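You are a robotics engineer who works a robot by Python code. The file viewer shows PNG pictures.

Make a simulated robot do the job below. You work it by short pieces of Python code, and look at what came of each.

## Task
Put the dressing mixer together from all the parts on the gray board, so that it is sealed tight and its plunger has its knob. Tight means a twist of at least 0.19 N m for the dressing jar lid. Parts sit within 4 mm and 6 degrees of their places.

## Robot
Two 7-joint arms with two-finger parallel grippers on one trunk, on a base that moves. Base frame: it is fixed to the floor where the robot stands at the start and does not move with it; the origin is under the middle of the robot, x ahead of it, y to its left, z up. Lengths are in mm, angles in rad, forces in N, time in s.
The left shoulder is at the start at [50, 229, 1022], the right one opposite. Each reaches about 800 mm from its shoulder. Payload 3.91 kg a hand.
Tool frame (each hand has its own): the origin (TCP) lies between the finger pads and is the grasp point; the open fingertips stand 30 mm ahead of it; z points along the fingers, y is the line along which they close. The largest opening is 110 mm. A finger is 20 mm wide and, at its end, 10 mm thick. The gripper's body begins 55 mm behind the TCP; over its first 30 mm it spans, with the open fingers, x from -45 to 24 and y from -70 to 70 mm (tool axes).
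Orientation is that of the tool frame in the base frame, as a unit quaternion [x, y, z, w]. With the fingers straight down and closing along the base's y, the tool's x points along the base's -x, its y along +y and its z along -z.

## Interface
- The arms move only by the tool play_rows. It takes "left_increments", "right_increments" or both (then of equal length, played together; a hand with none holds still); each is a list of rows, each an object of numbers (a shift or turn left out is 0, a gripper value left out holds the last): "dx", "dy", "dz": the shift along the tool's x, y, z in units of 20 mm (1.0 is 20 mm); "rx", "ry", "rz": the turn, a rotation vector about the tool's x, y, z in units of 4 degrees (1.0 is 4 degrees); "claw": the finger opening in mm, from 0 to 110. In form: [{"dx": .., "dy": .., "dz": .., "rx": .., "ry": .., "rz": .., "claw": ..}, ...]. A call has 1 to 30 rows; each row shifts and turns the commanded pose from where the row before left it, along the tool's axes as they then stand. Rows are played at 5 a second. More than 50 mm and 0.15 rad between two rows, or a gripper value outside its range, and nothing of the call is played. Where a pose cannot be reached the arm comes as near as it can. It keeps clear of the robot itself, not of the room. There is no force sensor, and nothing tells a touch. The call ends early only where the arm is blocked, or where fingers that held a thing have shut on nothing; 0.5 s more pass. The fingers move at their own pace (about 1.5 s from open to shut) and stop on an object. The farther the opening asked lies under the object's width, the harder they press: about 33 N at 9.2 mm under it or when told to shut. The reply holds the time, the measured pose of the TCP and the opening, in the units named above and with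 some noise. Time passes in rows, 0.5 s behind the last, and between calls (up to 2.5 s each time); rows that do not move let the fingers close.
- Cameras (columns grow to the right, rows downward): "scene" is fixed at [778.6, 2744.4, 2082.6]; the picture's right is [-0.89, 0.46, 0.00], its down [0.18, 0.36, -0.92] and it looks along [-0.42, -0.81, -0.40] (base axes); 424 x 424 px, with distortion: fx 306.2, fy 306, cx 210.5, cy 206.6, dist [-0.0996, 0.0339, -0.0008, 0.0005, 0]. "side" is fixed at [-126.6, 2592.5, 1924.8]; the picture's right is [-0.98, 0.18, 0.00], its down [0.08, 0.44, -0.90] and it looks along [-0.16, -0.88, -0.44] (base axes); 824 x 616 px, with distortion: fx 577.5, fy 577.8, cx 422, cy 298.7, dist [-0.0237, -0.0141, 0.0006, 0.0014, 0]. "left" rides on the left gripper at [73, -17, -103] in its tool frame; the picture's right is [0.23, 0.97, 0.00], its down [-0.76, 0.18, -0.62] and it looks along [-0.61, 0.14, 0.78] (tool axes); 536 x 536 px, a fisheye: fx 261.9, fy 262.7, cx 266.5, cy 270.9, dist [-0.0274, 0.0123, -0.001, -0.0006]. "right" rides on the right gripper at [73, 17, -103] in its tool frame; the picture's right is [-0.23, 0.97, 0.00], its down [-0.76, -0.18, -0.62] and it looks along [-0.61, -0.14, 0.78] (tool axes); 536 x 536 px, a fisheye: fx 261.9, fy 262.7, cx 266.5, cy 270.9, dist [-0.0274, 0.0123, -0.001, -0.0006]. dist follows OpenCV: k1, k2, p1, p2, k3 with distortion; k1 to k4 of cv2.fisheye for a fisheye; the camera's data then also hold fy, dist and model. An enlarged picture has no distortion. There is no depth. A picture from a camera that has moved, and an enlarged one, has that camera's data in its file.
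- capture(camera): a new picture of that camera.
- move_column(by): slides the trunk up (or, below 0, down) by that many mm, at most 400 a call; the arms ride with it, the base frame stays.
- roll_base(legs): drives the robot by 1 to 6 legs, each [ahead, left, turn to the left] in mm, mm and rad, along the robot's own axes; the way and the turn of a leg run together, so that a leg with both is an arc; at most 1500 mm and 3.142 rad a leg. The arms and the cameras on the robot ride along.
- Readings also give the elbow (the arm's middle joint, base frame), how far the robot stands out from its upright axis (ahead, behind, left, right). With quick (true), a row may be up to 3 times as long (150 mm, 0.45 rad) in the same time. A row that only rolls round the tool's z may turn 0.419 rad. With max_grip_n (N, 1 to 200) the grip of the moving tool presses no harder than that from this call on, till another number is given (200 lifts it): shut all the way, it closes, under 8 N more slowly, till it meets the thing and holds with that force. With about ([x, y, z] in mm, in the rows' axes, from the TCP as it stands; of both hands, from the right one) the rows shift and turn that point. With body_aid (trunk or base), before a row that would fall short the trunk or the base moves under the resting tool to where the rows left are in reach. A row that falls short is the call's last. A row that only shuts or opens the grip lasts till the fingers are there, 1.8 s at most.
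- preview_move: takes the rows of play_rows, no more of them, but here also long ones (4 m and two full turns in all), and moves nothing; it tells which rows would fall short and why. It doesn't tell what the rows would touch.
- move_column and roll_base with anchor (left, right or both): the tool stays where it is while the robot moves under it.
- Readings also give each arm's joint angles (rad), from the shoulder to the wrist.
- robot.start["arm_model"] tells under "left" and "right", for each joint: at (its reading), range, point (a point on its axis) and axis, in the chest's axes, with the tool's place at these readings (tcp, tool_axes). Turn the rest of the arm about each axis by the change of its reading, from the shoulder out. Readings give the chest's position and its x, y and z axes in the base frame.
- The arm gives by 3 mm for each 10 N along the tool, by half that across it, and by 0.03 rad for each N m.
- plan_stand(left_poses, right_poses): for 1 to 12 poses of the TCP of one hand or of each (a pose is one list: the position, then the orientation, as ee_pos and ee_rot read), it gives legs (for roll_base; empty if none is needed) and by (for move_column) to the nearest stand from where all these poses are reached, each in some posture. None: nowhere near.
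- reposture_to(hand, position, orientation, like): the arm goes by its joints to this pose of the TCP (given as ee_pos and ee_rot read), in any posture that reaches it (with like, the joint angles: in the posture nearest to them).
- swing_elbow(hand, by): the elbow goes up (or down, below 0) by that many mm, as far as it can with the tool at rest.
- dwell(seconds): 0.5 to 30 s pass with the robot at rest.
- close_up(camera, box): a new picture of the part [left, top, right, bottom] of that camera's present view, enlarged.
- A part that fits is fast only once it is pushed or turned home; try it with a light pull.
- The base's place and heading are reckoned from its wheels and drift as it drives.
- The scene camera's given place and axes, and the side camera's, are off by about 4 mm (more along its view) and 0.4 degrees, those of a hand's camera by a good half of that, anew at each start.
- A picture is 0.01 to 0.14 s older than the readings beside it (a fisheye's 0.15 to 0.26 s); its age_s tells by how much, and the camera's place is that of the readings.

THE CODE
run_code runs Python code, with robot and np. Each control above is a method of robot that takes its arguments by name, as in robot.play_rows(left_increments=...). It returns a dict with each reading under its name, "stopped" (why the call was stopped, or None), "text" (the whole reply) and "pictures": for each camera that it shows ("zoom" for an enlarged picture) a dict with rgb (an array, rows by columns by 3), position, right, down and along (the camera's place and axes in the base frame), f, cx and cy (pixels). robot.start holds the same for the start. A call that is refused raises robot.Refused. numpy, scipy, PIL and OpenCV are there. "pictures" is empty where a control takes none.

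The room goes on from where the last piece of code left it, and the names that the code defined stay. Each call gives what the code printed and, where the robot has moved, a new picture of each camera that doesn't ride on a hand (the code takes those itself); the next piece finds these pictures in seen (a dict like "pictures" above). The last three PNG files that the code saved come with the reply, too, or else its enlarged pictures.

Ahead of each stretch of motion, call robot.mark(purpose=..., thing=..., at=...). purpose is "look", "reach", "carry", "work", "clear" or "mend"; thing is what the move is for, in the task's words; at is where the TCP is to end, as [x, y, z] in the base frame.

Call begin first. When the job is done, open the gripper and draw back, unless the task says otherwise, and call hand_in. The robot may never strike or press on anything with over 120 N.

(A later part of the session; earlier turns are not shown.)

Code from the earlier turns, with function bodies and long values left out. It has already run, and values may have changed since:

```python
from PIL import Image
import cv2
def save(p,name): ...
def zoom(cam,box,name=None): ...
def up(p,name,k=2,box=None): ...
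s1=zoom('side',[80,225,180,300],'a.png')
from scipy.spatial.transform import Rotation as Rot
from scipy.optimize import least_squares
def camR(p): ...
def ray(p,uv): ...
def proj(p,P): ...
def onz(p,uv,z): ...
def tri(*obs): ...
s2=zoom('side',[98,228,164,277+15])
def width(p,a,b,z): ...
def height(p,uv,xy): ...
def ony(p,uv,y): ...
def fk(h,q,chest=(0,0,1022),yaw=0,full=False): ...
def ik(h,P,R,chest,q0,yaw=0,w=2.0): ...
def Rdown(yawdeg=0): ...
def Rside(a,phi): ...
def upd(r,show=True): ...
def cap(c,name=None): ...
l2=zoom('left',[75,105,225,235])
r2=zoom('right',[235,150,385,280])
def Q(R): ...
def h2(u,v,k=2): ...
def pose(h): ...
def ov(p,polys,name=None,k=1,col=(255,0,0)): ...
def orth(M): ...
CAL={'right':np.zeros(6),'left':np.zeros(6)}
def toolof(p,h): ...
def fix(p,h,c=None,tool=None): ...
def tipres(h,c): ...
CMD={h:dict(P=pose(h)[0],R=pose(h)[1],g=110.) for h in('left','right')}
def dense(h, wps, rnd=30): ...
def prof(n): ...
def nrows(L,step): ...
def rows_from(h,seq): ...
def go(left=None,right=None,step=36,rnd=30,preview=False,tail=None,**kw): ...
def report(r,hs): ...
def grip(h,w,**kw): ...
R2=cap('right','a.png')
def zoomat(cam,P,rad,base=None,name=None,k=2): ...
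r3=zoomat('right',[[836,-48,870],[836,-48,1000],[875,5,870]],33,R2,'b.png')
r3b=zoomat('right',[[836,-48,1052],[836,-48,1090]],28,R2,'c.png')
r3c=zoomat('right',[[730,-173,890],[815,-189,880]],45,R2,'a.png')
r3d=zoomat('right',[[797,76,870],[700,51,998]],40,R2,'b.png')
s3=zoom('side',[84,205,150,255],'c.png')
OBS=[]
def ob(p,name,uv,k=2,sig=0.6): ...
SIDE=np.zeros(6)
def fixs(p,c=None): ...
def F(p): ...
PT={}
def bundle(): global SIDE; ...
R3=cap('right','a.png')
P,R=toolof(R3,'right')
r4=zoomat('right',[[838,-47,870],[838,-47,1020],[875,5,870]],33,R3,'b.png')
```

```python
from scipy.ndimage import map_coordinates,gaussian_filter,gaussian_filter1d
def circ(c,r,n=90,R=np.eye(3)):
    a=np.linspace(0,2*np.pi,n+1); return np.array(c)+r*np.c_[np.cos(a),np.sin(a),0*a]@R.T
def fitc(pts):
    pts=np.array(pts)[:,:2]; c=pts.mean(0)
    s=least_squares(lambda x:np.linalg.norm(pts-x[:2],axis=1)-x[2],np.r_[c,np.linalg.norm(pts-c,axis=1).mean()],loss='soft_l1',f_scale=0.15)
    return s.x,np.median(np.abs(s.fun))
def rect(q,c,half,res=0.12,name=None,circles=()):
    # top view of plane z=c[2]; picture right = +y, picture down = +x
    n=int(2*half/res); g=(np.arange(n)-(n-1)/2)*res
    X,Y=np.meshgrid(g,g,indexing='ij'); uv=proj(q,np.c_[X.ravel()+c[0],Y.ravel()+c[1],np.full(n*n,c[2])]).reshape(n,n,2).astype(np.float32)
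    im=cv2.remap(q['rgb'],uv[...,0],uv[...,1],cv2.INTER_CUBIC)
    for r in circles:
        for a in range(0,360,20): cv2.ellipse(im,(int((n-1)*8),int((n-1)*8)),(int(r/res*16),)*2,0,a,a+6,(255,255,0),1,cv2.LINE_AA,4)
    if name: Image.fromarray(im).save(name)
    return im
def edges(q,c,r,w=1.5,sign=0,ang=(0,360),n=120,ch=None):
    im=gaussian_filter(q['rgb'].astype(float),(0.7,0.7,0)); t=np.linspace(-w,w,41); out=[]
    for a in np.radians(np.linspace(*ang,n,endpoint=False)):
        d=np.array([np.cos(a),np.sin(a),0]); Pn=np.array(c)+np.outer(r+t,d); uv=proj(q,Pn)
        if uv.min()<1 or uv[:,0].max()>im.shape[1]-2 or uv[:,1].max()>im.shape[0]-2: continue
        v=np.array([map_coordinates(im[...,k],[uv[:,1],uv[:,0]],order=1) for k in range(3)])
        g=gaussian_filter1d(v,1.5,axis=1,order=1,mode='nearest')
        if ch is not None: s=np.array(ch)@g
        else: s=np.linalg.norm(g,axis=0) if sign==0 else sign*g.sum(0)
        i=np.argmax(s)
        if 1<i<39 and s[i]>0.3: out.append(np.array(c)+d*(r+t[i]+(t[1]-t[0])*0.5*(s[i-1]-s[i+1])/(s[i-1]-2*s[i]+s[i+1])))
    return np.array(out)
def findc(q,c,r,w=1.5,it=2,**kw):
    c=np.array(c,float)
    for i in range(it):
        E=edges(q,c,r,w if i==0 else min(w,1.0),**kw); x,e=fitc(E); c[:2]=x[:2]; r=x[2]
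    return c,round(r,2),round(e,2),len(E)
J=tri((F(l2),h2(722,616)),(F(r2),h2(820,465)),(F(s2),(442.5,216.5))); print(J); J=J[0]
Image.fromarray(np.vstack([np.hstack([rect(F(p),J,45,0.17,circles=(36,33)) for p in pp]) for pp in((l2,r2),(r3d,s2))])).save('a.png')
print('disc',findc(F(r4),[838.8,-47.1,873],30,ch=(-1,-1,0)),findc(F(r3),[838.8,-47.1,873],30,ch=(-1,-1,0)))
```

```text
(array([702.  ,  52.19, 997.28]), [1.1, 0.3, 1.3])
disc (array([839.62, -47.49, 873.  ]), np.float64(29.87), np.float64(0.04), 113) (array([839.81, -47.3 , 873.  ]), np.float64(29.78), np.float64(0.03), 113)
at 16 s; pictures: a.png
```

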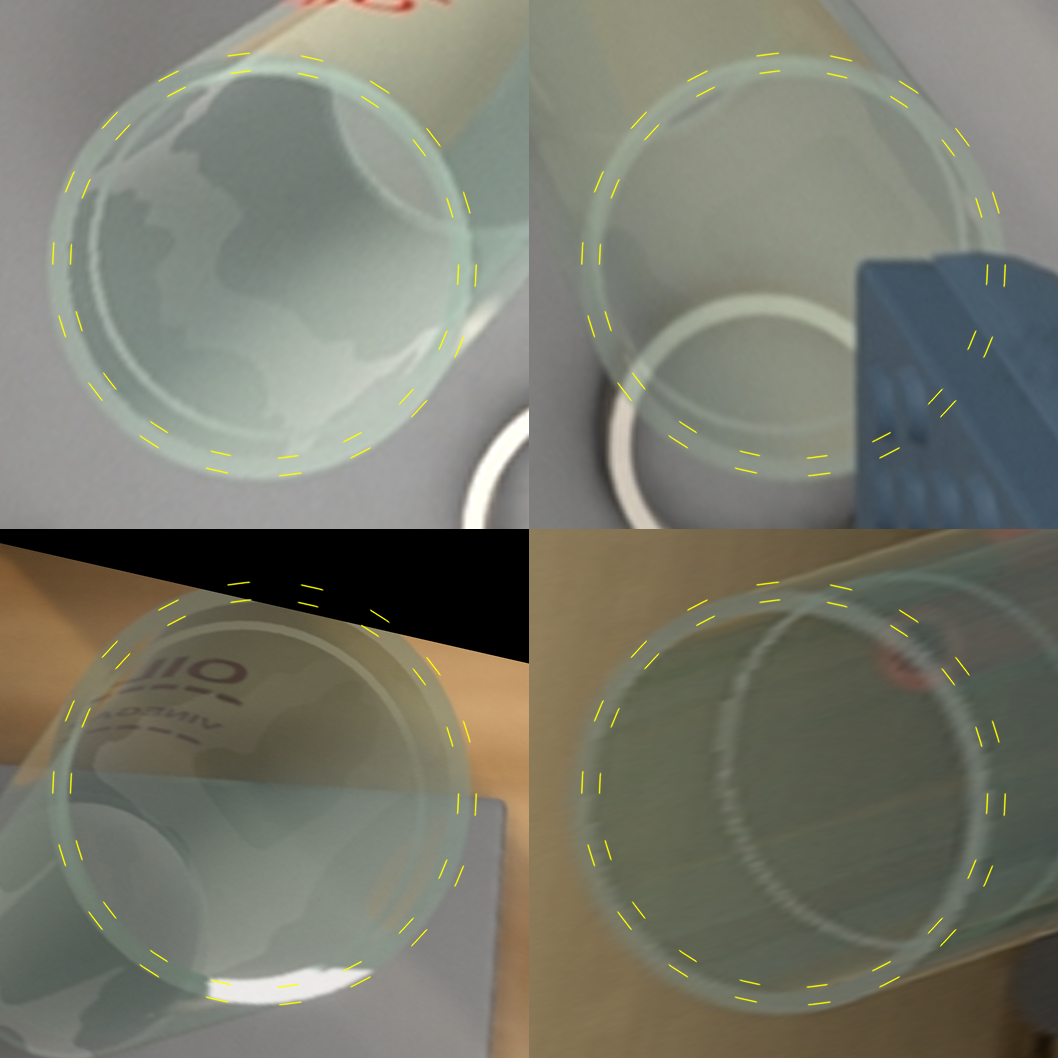

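```python
path=[((825,-40,1110),),((785,-10,1210),),((701.4,52,1210),),((701.4,52,1183),)]
go(right=path,step=30,preview=True)
robot.mark(purpose='carry',thing='plunger',at=[701.4,52,1052])
r=go(right=path,step=30)
def here(h,name=None):
    p=cap(h,name); p['hand']=h; P,R=toolof(p,h); print('cam-tool',P,'off',P-CMD[h]['P'],Rot.from_matrix(R@CMD[h]['R'].T).as_rotvec()*1000); return p
R4=here('right')
r5=zoomat('right',[[702.5,51.5,1000]],42,R4,'a.png')
def sidez(P,w=33,name=None,k=1):
    uv=proj(fixs(seen['side']),P)[0]; z=zoom('side',[int(uv[0]-w),int(uv[1]-w*.75),int(uv[0]+w),int(uv[1]+w*.75)]); z['hand']='side'
    if name: up(z,name,k)
    return z
s4=sidez([702,52,1005],22,'b.png')
l3=zoomat('left',[[702.5,51.5,1000]],55,None,'c.png')
```

```text
13 rows; every row is in reach
t 18.5 stopped None
  left [614.2, 253.4, 1390.3] [0.0, 1.0, -0.001, -0.001] 109.8 [2.569, 0.609, -1.901, 1.346, 2.313, -2.011, 0.77]
  right [701.9, 50.3, 1182.7] [0.0, 1.0, -0.001, 0.001] 7.1 [2.089, 0.086, -1.866, 1.216, -1.005, 1.545, -2.098]
  err right [ 0.5 -1.7 -0.3] [-2. -2.  0.] chest [213.3, 36.5, 1221.6]
cam-tool [ 703.61   51.82 1183.17] off [ 2.21 -0.18  0.17] [-2.15 -1.76  1.94]
at 19 s; pictures: scene, side, a.png, b.png, c.png
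```

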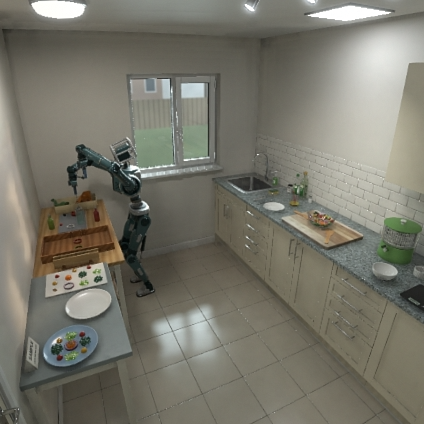

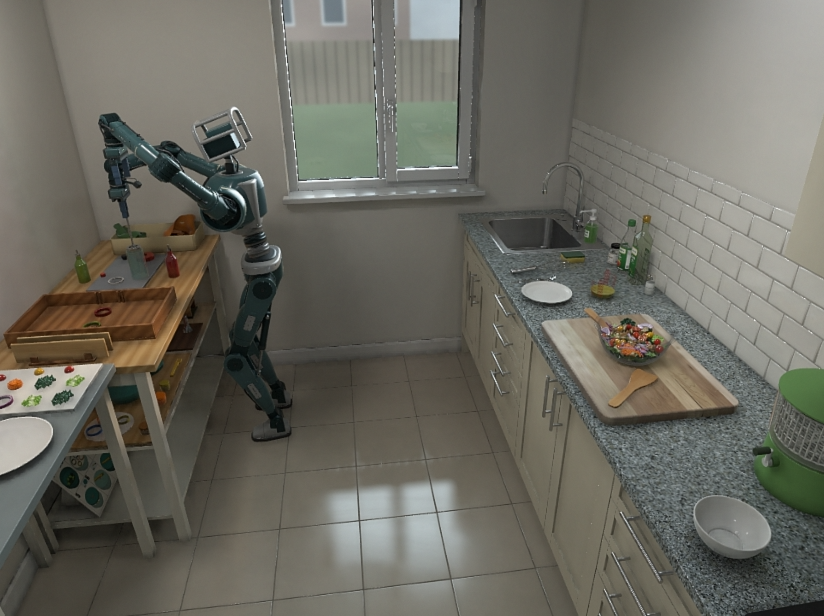

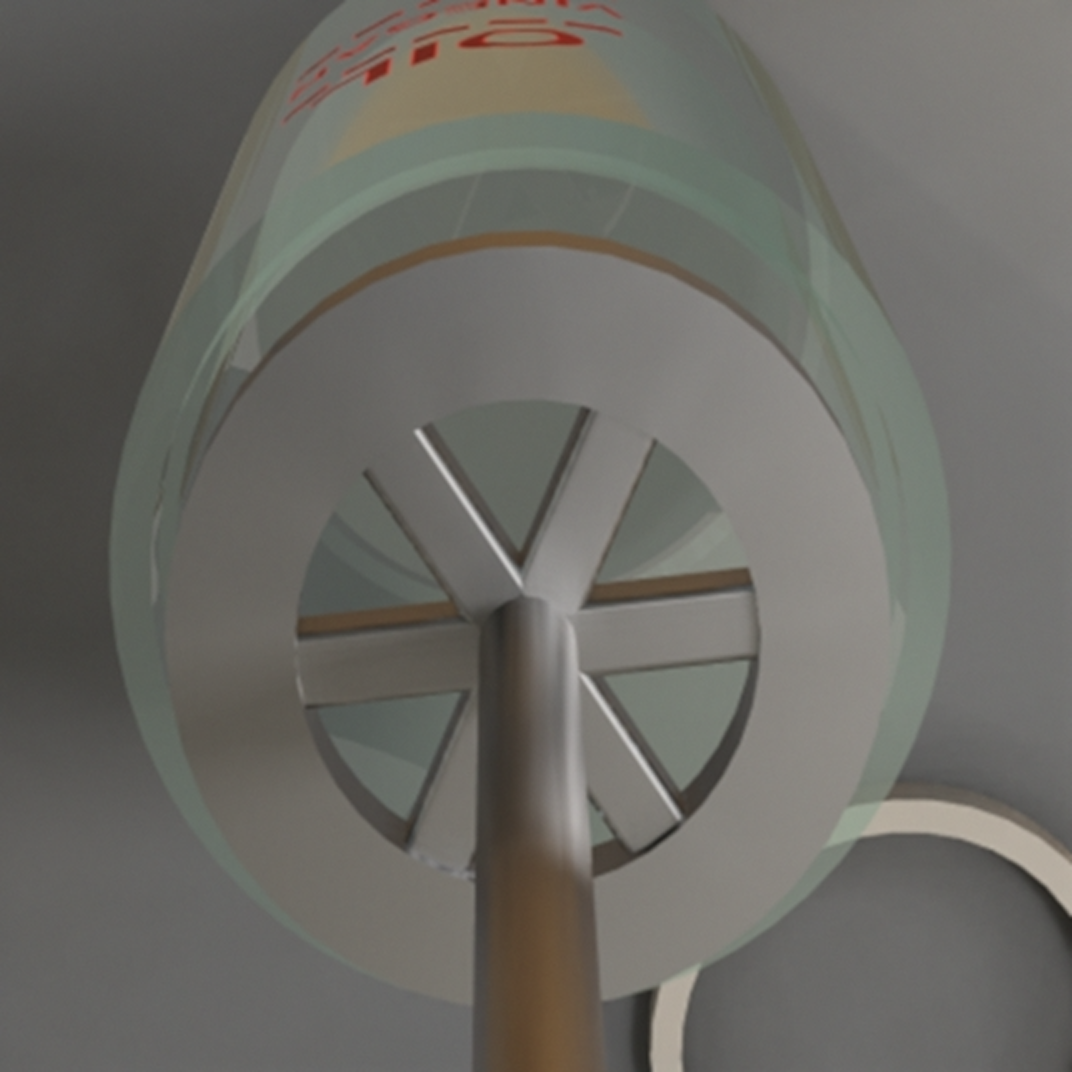

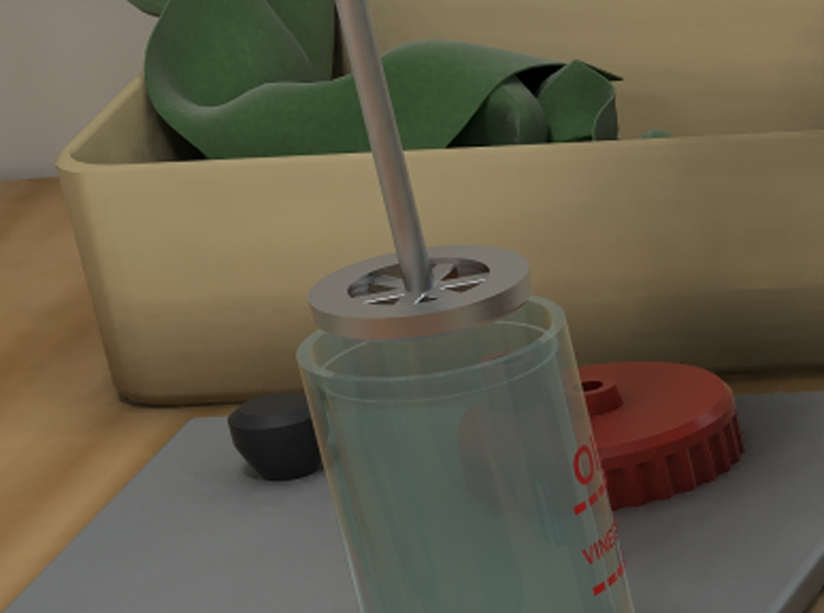

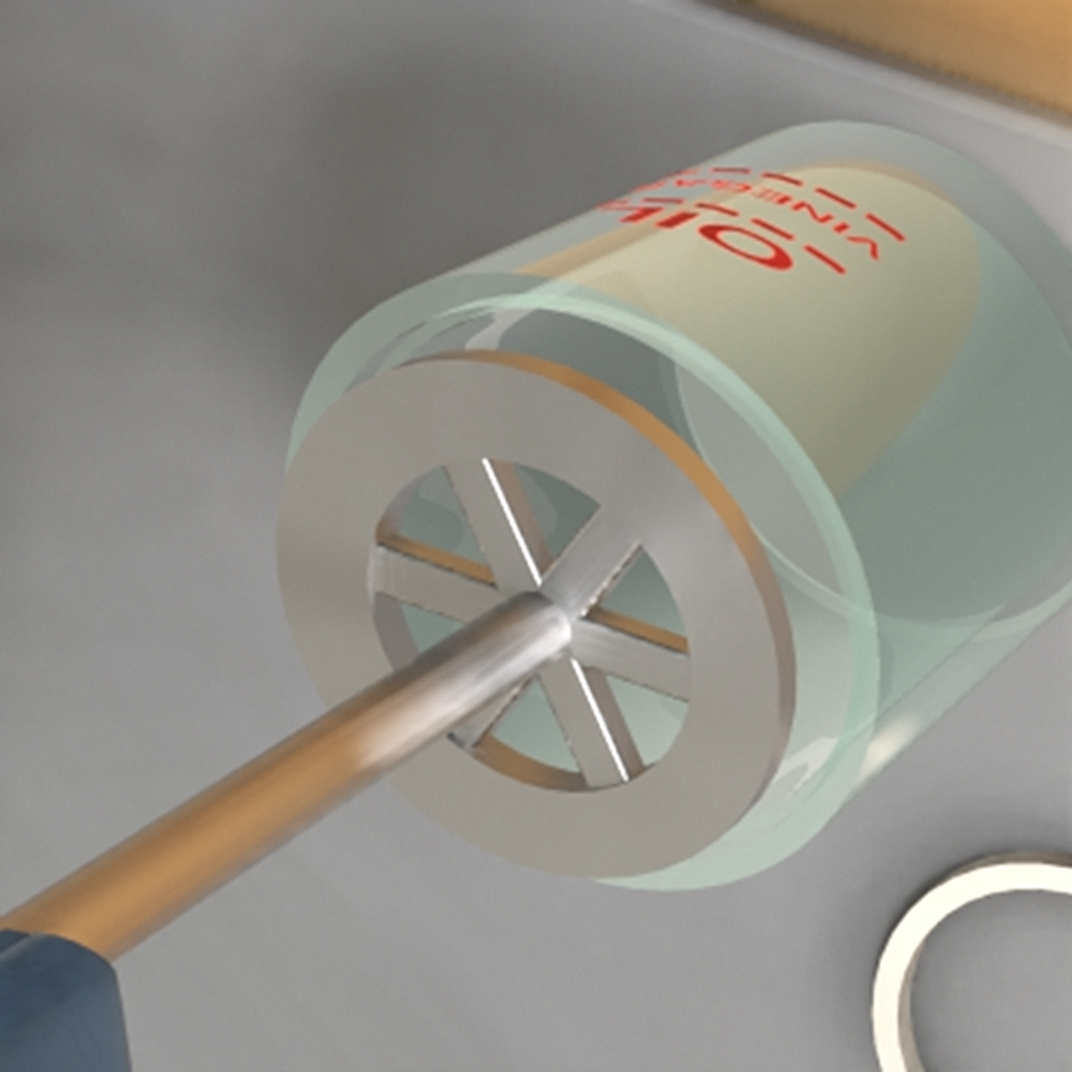

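```python
for p in (r5,l3,s4):
    print(p['hand'],'rim',findc(F(p),[702.8,51.5,997],36,w=1.8),'disc',findc(F(p),[703.8,51.2,1012.6],30,w=1.2))
r5b=zoomat('right',[[797,76,872]],40,R4)
l3b=zoomat('left',[[797,76,872]],40)
for p in (r5b,l3b,r3d,s2):
    print(p['hand'],'ring',findc(F(p),[798,76.5,872],32.4,w=2.5,sign=-1),findc(F(p),[798,76.5,872],27.7,w=2.5,sign=1))
Image.fromarray(np.vstack([np.hstack([rect(F(p),[702.8,51.5,997],45,0.25,circles=(36,33)) for p in (r5,l3,s4)]),np.hstack([rect(F(p),[702.8,51.5,1012.6],45,0.25,circles=(30,)) for p in (r5,l3,s4)]),np.hstack([rect(F(p),[798,76.5,872],45,0.25,circles=(32.4,27.7)) for p in (r5b,l3b,s2)])])).save('a.png')
```

```text
right rim (array([703.61,  51.52, 997.  ]), np.float64(36.18), np.float64(0.02), 113) disc (array([ 704.05,   51.1 , 1012.6 ]), np.float64(29.93), np.float64(0.12), 114)
left rim (array([702.79,  51.39, 997.  ]), np.float64(36.16), np.float64(0.07), 103) disc (array([ 703.16,   50.41, 1012.6 ]), np.float64(29.74), np.float64(0.06), 119)
side rim (array([703.41,  49.72, 997.  ]), np.float64(35.99), np.float64(0.19), 102) disc (array([ 703.21,   50.94, 1012.6 ]), np.float64(30.28), np.float64(0.58), 53)
right ring (array([797.65,  73.86, 872.  ]), np.float64(32.28), np.float64(0.28), 72) (array([798.42,  76.37, 872.  ]), np.float64(28.59), np.float64(0.47), 54)
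left ring (array([798.61,  76.41, 872.  ]), np.float64(31.22), np.float64(0.47), 69) (array([798.25,  76.15, 872.  ]), np.float64(28.63), np.float64(0.55), 77)
right ring (array([798.61,  81.03, 872.  ]), np.float64(32.31), np.float64(0.11), 120) (array([798.58,  80.74, 872.  ]), np.float64(27.92), np.float64(0.15), 120)
side ring (array([797.79,  76.86, 872.  ]), np.float64(32.52), np.float64(0.65), 65) (array([797.27,  76.04, 872.  ]), np.float64(27.92), np.float64(0.56), 50)
at 19 s; pictures: a.png
```

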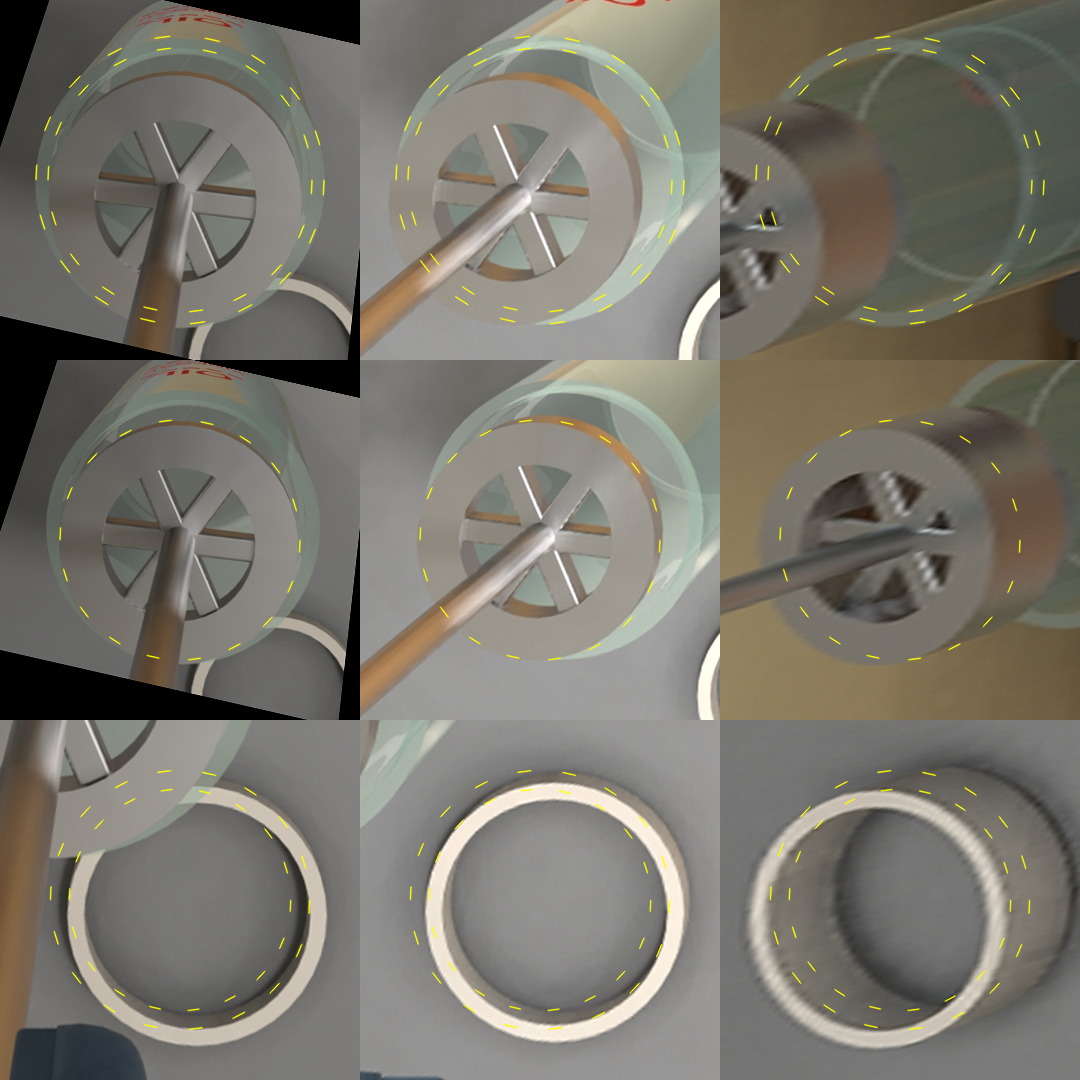

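```python
robot.mark(purpose='carry',thing='plunger',at=[701.3,52.3,1051])
r=go(right=[((701.3,52.3,1176),),((701.3,52.3,1051),)],step=16,rnd=3)
R5=here('right')
r6=zoomat('right',[[703,51.5,1000],[703,51.5,870]],42,R5,'a.png')
s5=sidez([702,52,965],36,'b.png')
```

```text
t 21.0 stopped None
  left [613.6, 253.2, 1390.6] [0.0, 1.0, -0.001, -0.001] 109.8 [2.569, 0.607, -1.901, 1.344, 2.313, -2.012, 0.77]
  right [701.4, 51.0, 1054.0] [-0.001, 1.0, 0.0, 0.001] 7.1 [1.906, 0.094, -1.983, 1.346, -1.147, 1.3, -2.019]
  err right [ 0.1 -1.3  3. ] [ 0. -2.  2.] chest [212.5, 37.3, 1221.7]
cam-tool [ 702.77   52.92 1053.33] off [1.47 0.62 2.33] [-0.17 -3.05  3.23]
at 21 s; pictures: scene, side, a.png, b.png
```

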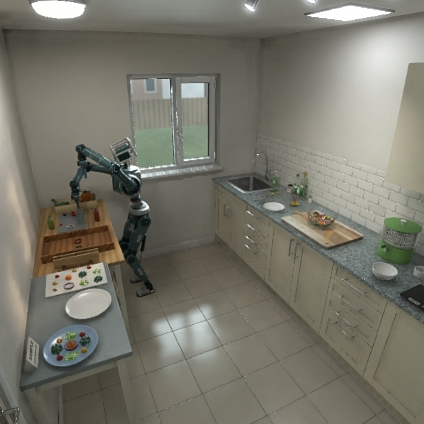

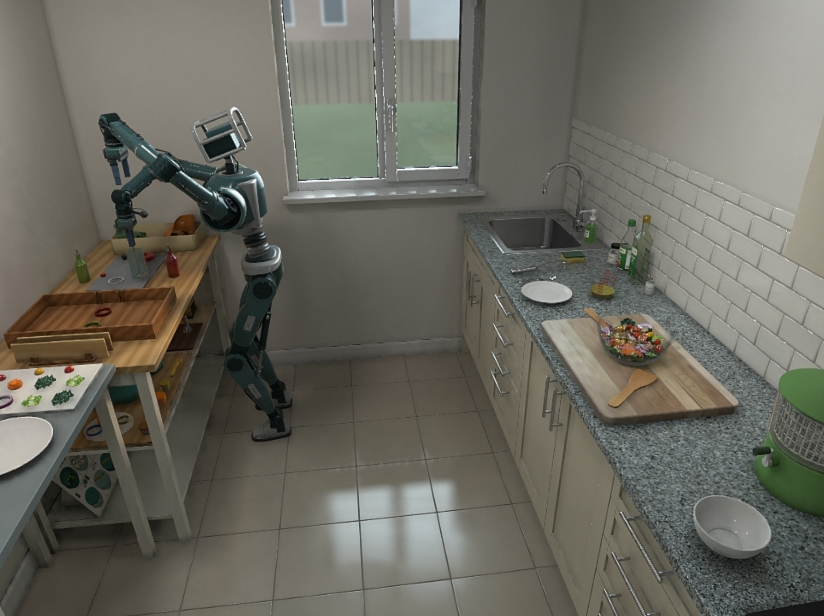

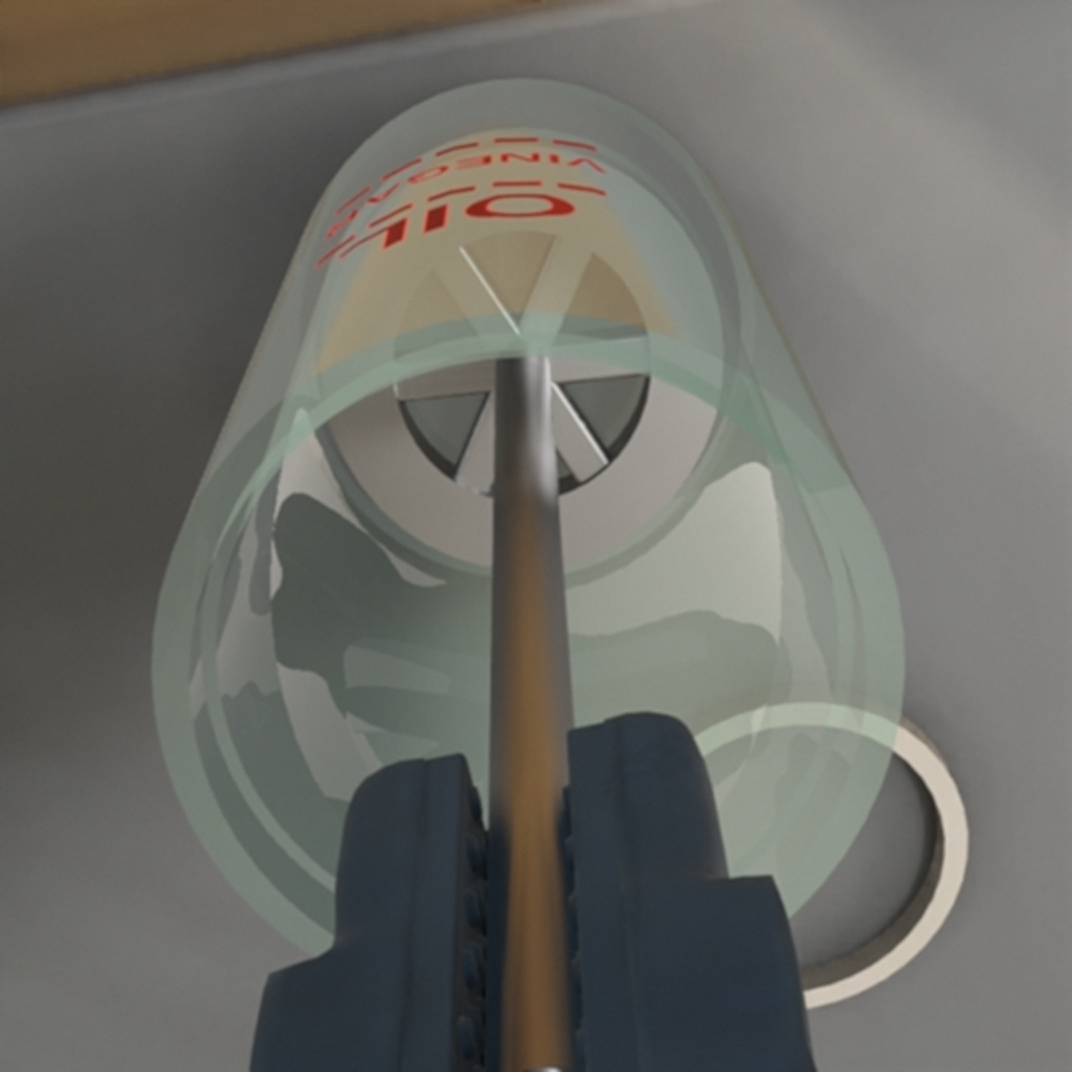

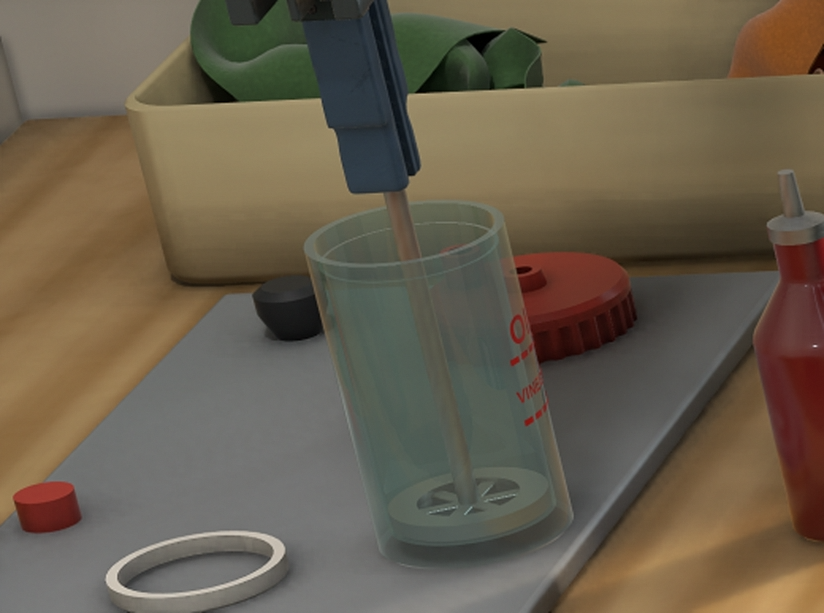

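```python
print('rim',findc(F(r6),[703,51.5,997],36,w=1.8))
for p in (r5b,l3b,s2,s5): print(p['hand'],findc(F(p),[799,81,872],32.4,w=2.5,sign=-1))
robot.mark(purpose='clear',thing='plunger',at=[731,-172,990])
CMD['right']['g']=8.
P0=CMD['right']['P']
at,L=dense('right',[((701.3,52.3,1125),None,45),((715,-80,1125),None,80),((731,-172,1050),None,102),((731,-172,990),None,102)],rnd=35)
seq=[(P0,Rdown(0),30.)]+[at(min(s,1)*L) for s in prof(nrows(L,36))]
seq=[(p,R,max(g,30.)) for p,R,g in seq]
def play(seqs,preview=False,**kw):
    args={h+'_increments':rows_from(h,s) for h,s in seqs.items()}
    if preview: print([len(s) for s in seqs.values()],robot.preview_move(**args)['text']); return
    r=upd(robot.play_rows(**args,**kw))
    for h,s in seqs.items(): CMD[h].update(P=np.array(s[-1][0],float),R=s[-1][1],g=s[-1][2])
    report(r,seqs); return r
print(np.array([np.r_[p,g] for p,R,g in seq])[:8])
play({'right':seq},preview=True)
r=play({'right':seq})
R6=here('right')
r7=zoomat('right',[[733,-173,885]],48,R6,'a.png')
lpath=[((790,130,1180),Rdown(40),85),((800,81,1040),Rdown(52),80),((800,81,950),Rdown(52),80)]
go(left=lpath+[((800,81,897),)],rnd=60,preview=True)
```

```text
rim (array([703.2 ,  51.99, 997.  ]), np.float64(36.5), np.float64(0.04), 96)
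right (array([801.87,  80.76, 872.  ]), np.float64(32.48), np.float64(0.06), 99)
left (array([801.1,  80.2, 872. ]), np.float64(32.31), np.float64(0.05), 120)
side (array([798.22,  82.01, 872.  ]), np.float64(32.87), np.float64(0.5), 76)
side (array([799.11,  82.  , 872.  ]), np.float64(33.38), np.float64(0.46), 63)
[[ 701.3    52.3  1051.     30.  ]
 [ 701.3    52.3  1061.06   30.  ]
 [ 701.3    52.3  1085.51   30.  ]
 [ 702.09   44.66 1113.78   43.23]
 [ 704.66   19.9  1124.83   53.53]
 [ 708.34  -15.68 1125.     62.98]
 [ 712.06  -51.32 1124.68   72.44]
 [ 716.15  -84.17 1116.65   81.33]]
[14] every row is in reach
t 24.6 stopped None
  left [614.0, 253.3, 1390.4] [0.0, 1.0, -0.002, -0.001] 109.8 [2.569, 0.607, -1.901, 1.34, 2.313, -2.014, 0.768]
  right [730.6, -172.5, 990.6] [-0.002, 1.0, -0.001, -0.002] 101.4 [1.854, 0.616, -2.129, 1.515, -1.3, 1.208, -2.363]
  err right [-0.4 -0.5  0.6] [-2.  4.  4.] chest [214.0, 37.3, 1221.1]
cam-tool [ 731.39 -172.19  990.83] off [ 0.39 -0.19  0.83] [-1.45  5.38  2.14]
19 rows; every row is in reach
at 25 s; pictures: scene, side, a.png
```

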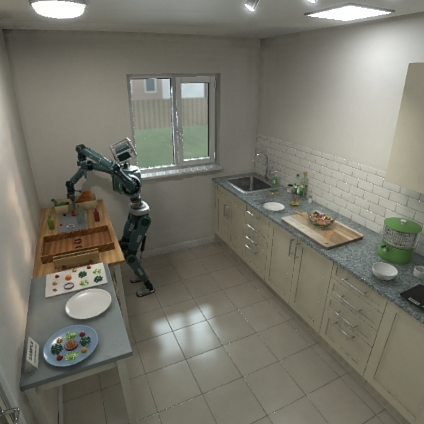

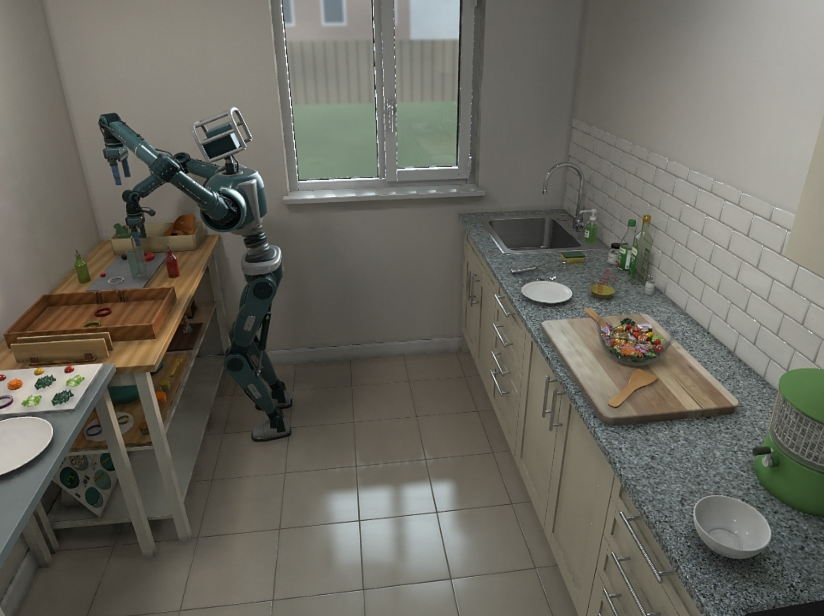

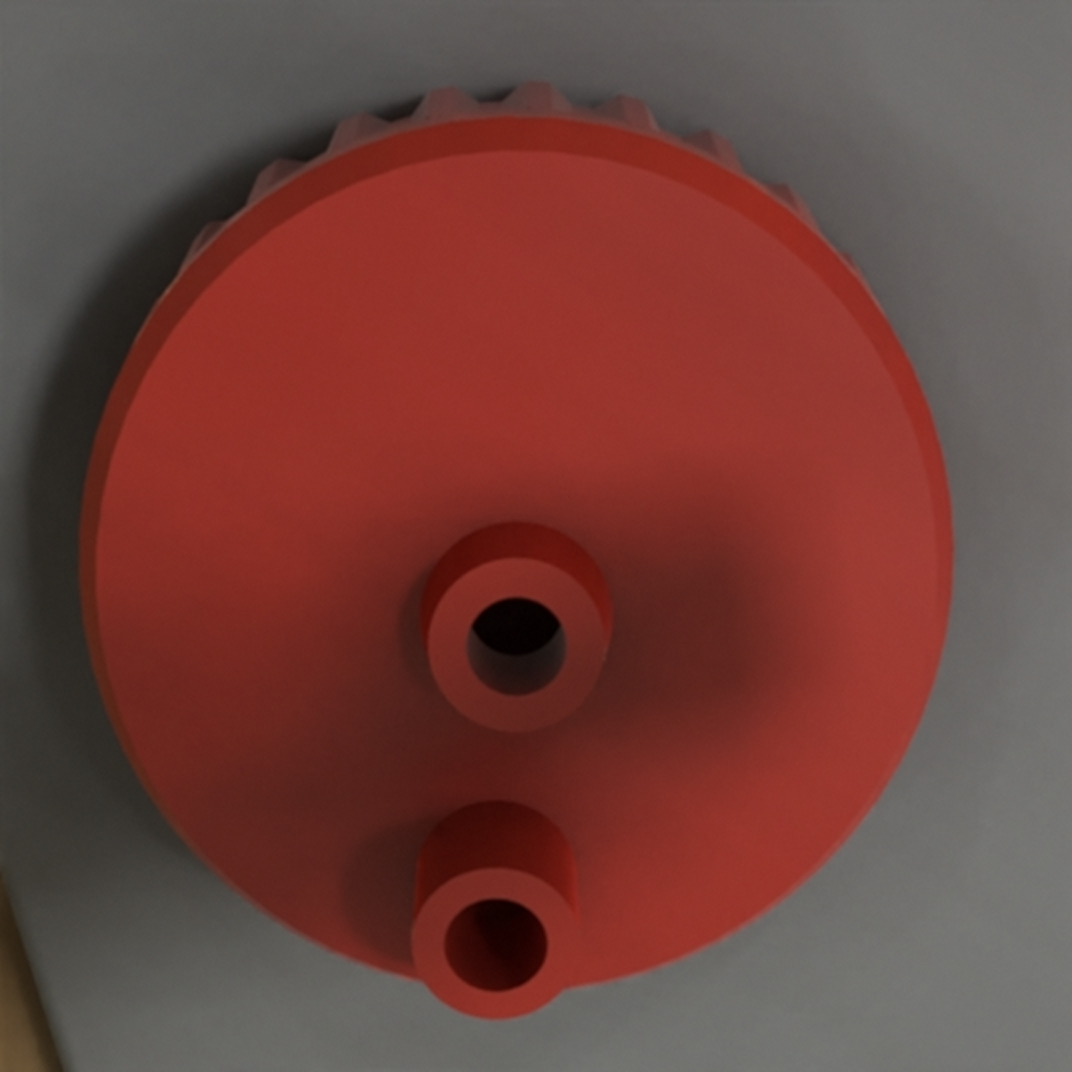

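```python
robot.mark(purpose='reach',thing='sealing ring',at=[800,81,898])
r=go(left=lpath,rnd=60)
L2=here('left','a.png')
l4=zoomat('left',[[800,81,872],[800,81,920]],46,L2,'b.png')
s6=sidez([780,70,955],36,'c.png')
```

```text
t 28.7 stopped None
  left [800.7, 81.7, 950.8] [-0.437, 0.899, 0.0, 0.001] 80.8 [1.662, 0.014, -2.168, 0.843, 2.059, -1.206, 1.616]
  right [730.7, -172.4, 990.7] [-0.001, 1.0, 0.0, -0.002] 101.4 [1.85, 0.616, -2.129, 1.515, -1.3, 1.206, -2.363]
  err left [0.7 0.7 0.8] [ 0.88 -1.8  -2.65] chest [213.0, 37.2, 1221.3]
cam-tool [800.64  82.59 949.83] off [ 0.64  1.59 -0.17] [ 0.81 -2.37 -4.63]
at 29 s; pictures: scene, side, a.png, b.png, c.png
```

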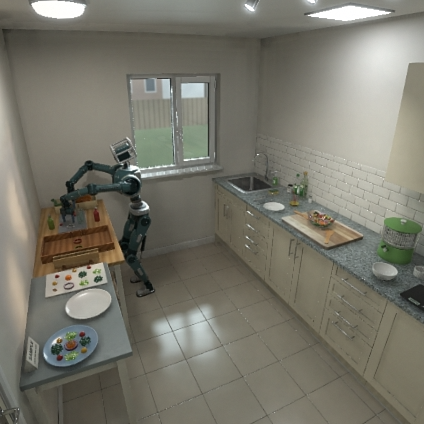

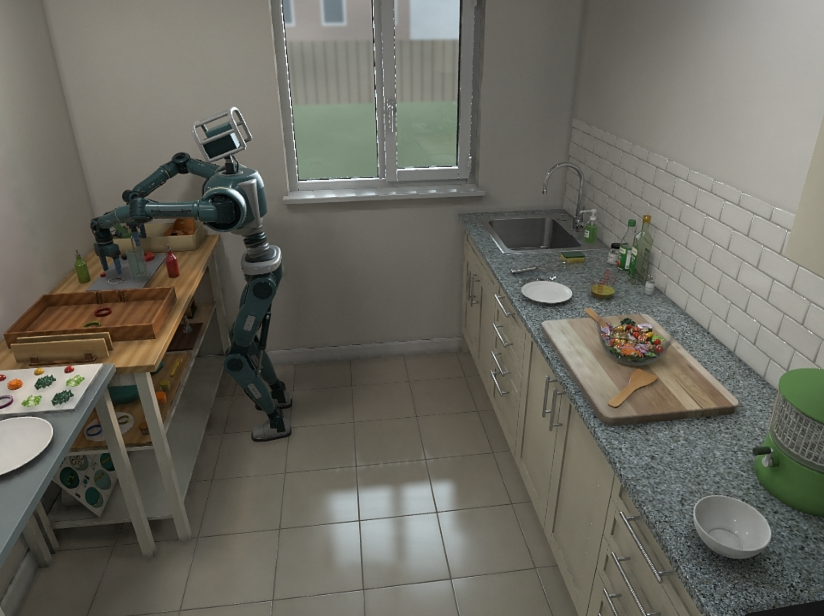

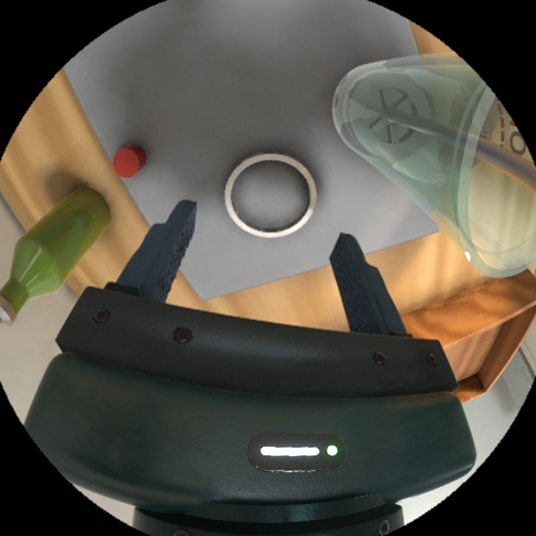

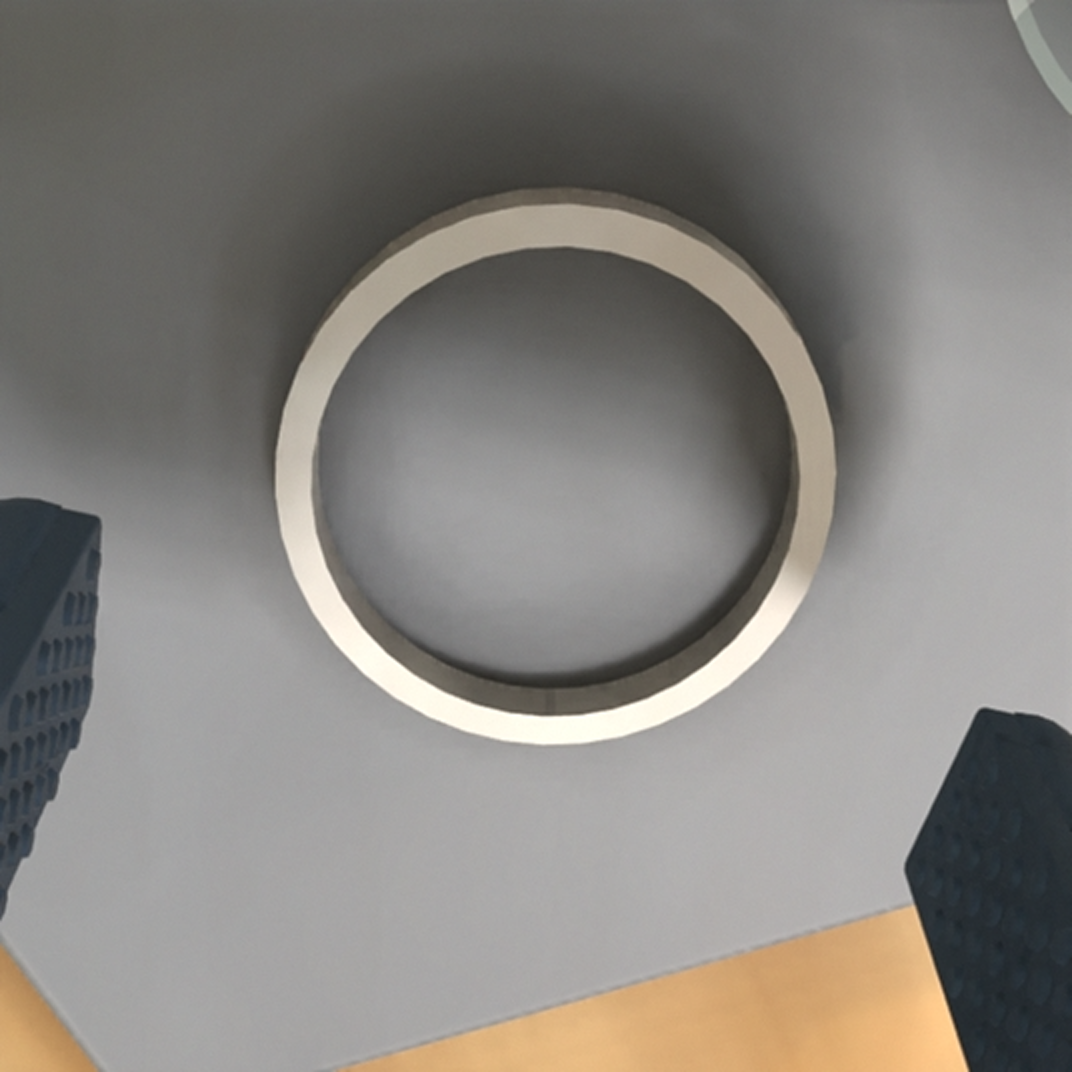

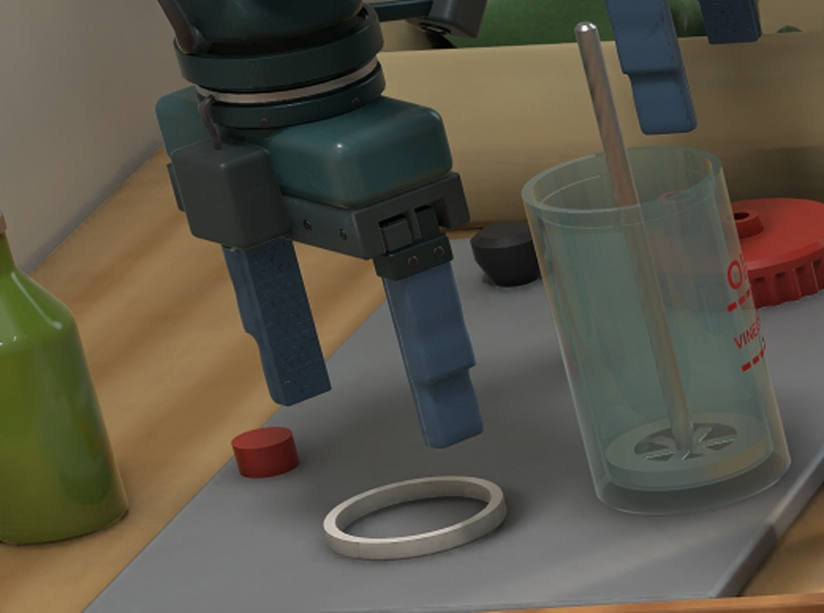

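```python
s7=sidez([800,81,895],16,'a.png')
for z in (871,873,875): print(z,findc(F(l4),[800,81,z],32.4,w=2.5,sign=-1),findc(F(l4),[800,81,z],27.9,w=2.5,sign=1))
def band(q,c,r):
    a=findc(q,c,r[0],w=2.5,sign=-1); b=findc(q,a[0],r[1],w=2.0,sign=1); return (a[0]+b[0])/2,a[1],b[1]
for p in (l4,l3b,r5b,r3d):
    c=band(F(p),[799.5,81,873],(32.3,27.9)); print(p['hand'],c); OBS.append((p,'ring',proj(F(p),c[0])[0],0.5))
P,R=toolof(L2,'left')
ov(F(s7),[np.array([[-10,s*40.2,10],[-10,s*40.2,30],[10,s*40.2,30],[10,s*40.2,10]])@R.T+P for s in(-1,1)]+[circ([799.5,81,873],32.3)],'b.png',k=1);
```

```text
871 (array([799.19,  84.12, 871.  ]), np.float64(32.9), np.float64(0.11), 87) (array([798.49,  82.49, 871.  ]), np.float64(27.4), np.float64(0.35), 112)
873 (array([798.76,  83.7 , 873.  ]), np.float64(32.78), np.float64(0.03), 120) (array([798.9 ,  83.34, 873.  ]), np.float64(28.33), np.float64(0.16), 109)
875 (array([798.43,  82.91, 875.  ]), np.float64(32.4), np.float64(0.03), 120) (array([798.41,  82.89, 875.  ]), np.float64(28.24), np.float64(0.03), 120)
left (array([798.75,  83.69, 873.  ]), np.float64(32.78), np.float64(28.57))
left (array([800.67,  80.45, 873.  ]), np.float64(32.25), np.float64(28.09))
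right (array([801.59,  80.75, 873.  ]), np.float64(32.33), np.float64(28.15))
right (array([798.61,  81.03, 873.  ]), np.float64(32.33), np.float64(27.9))
at 29 s; pictures: a.png, b.png
```

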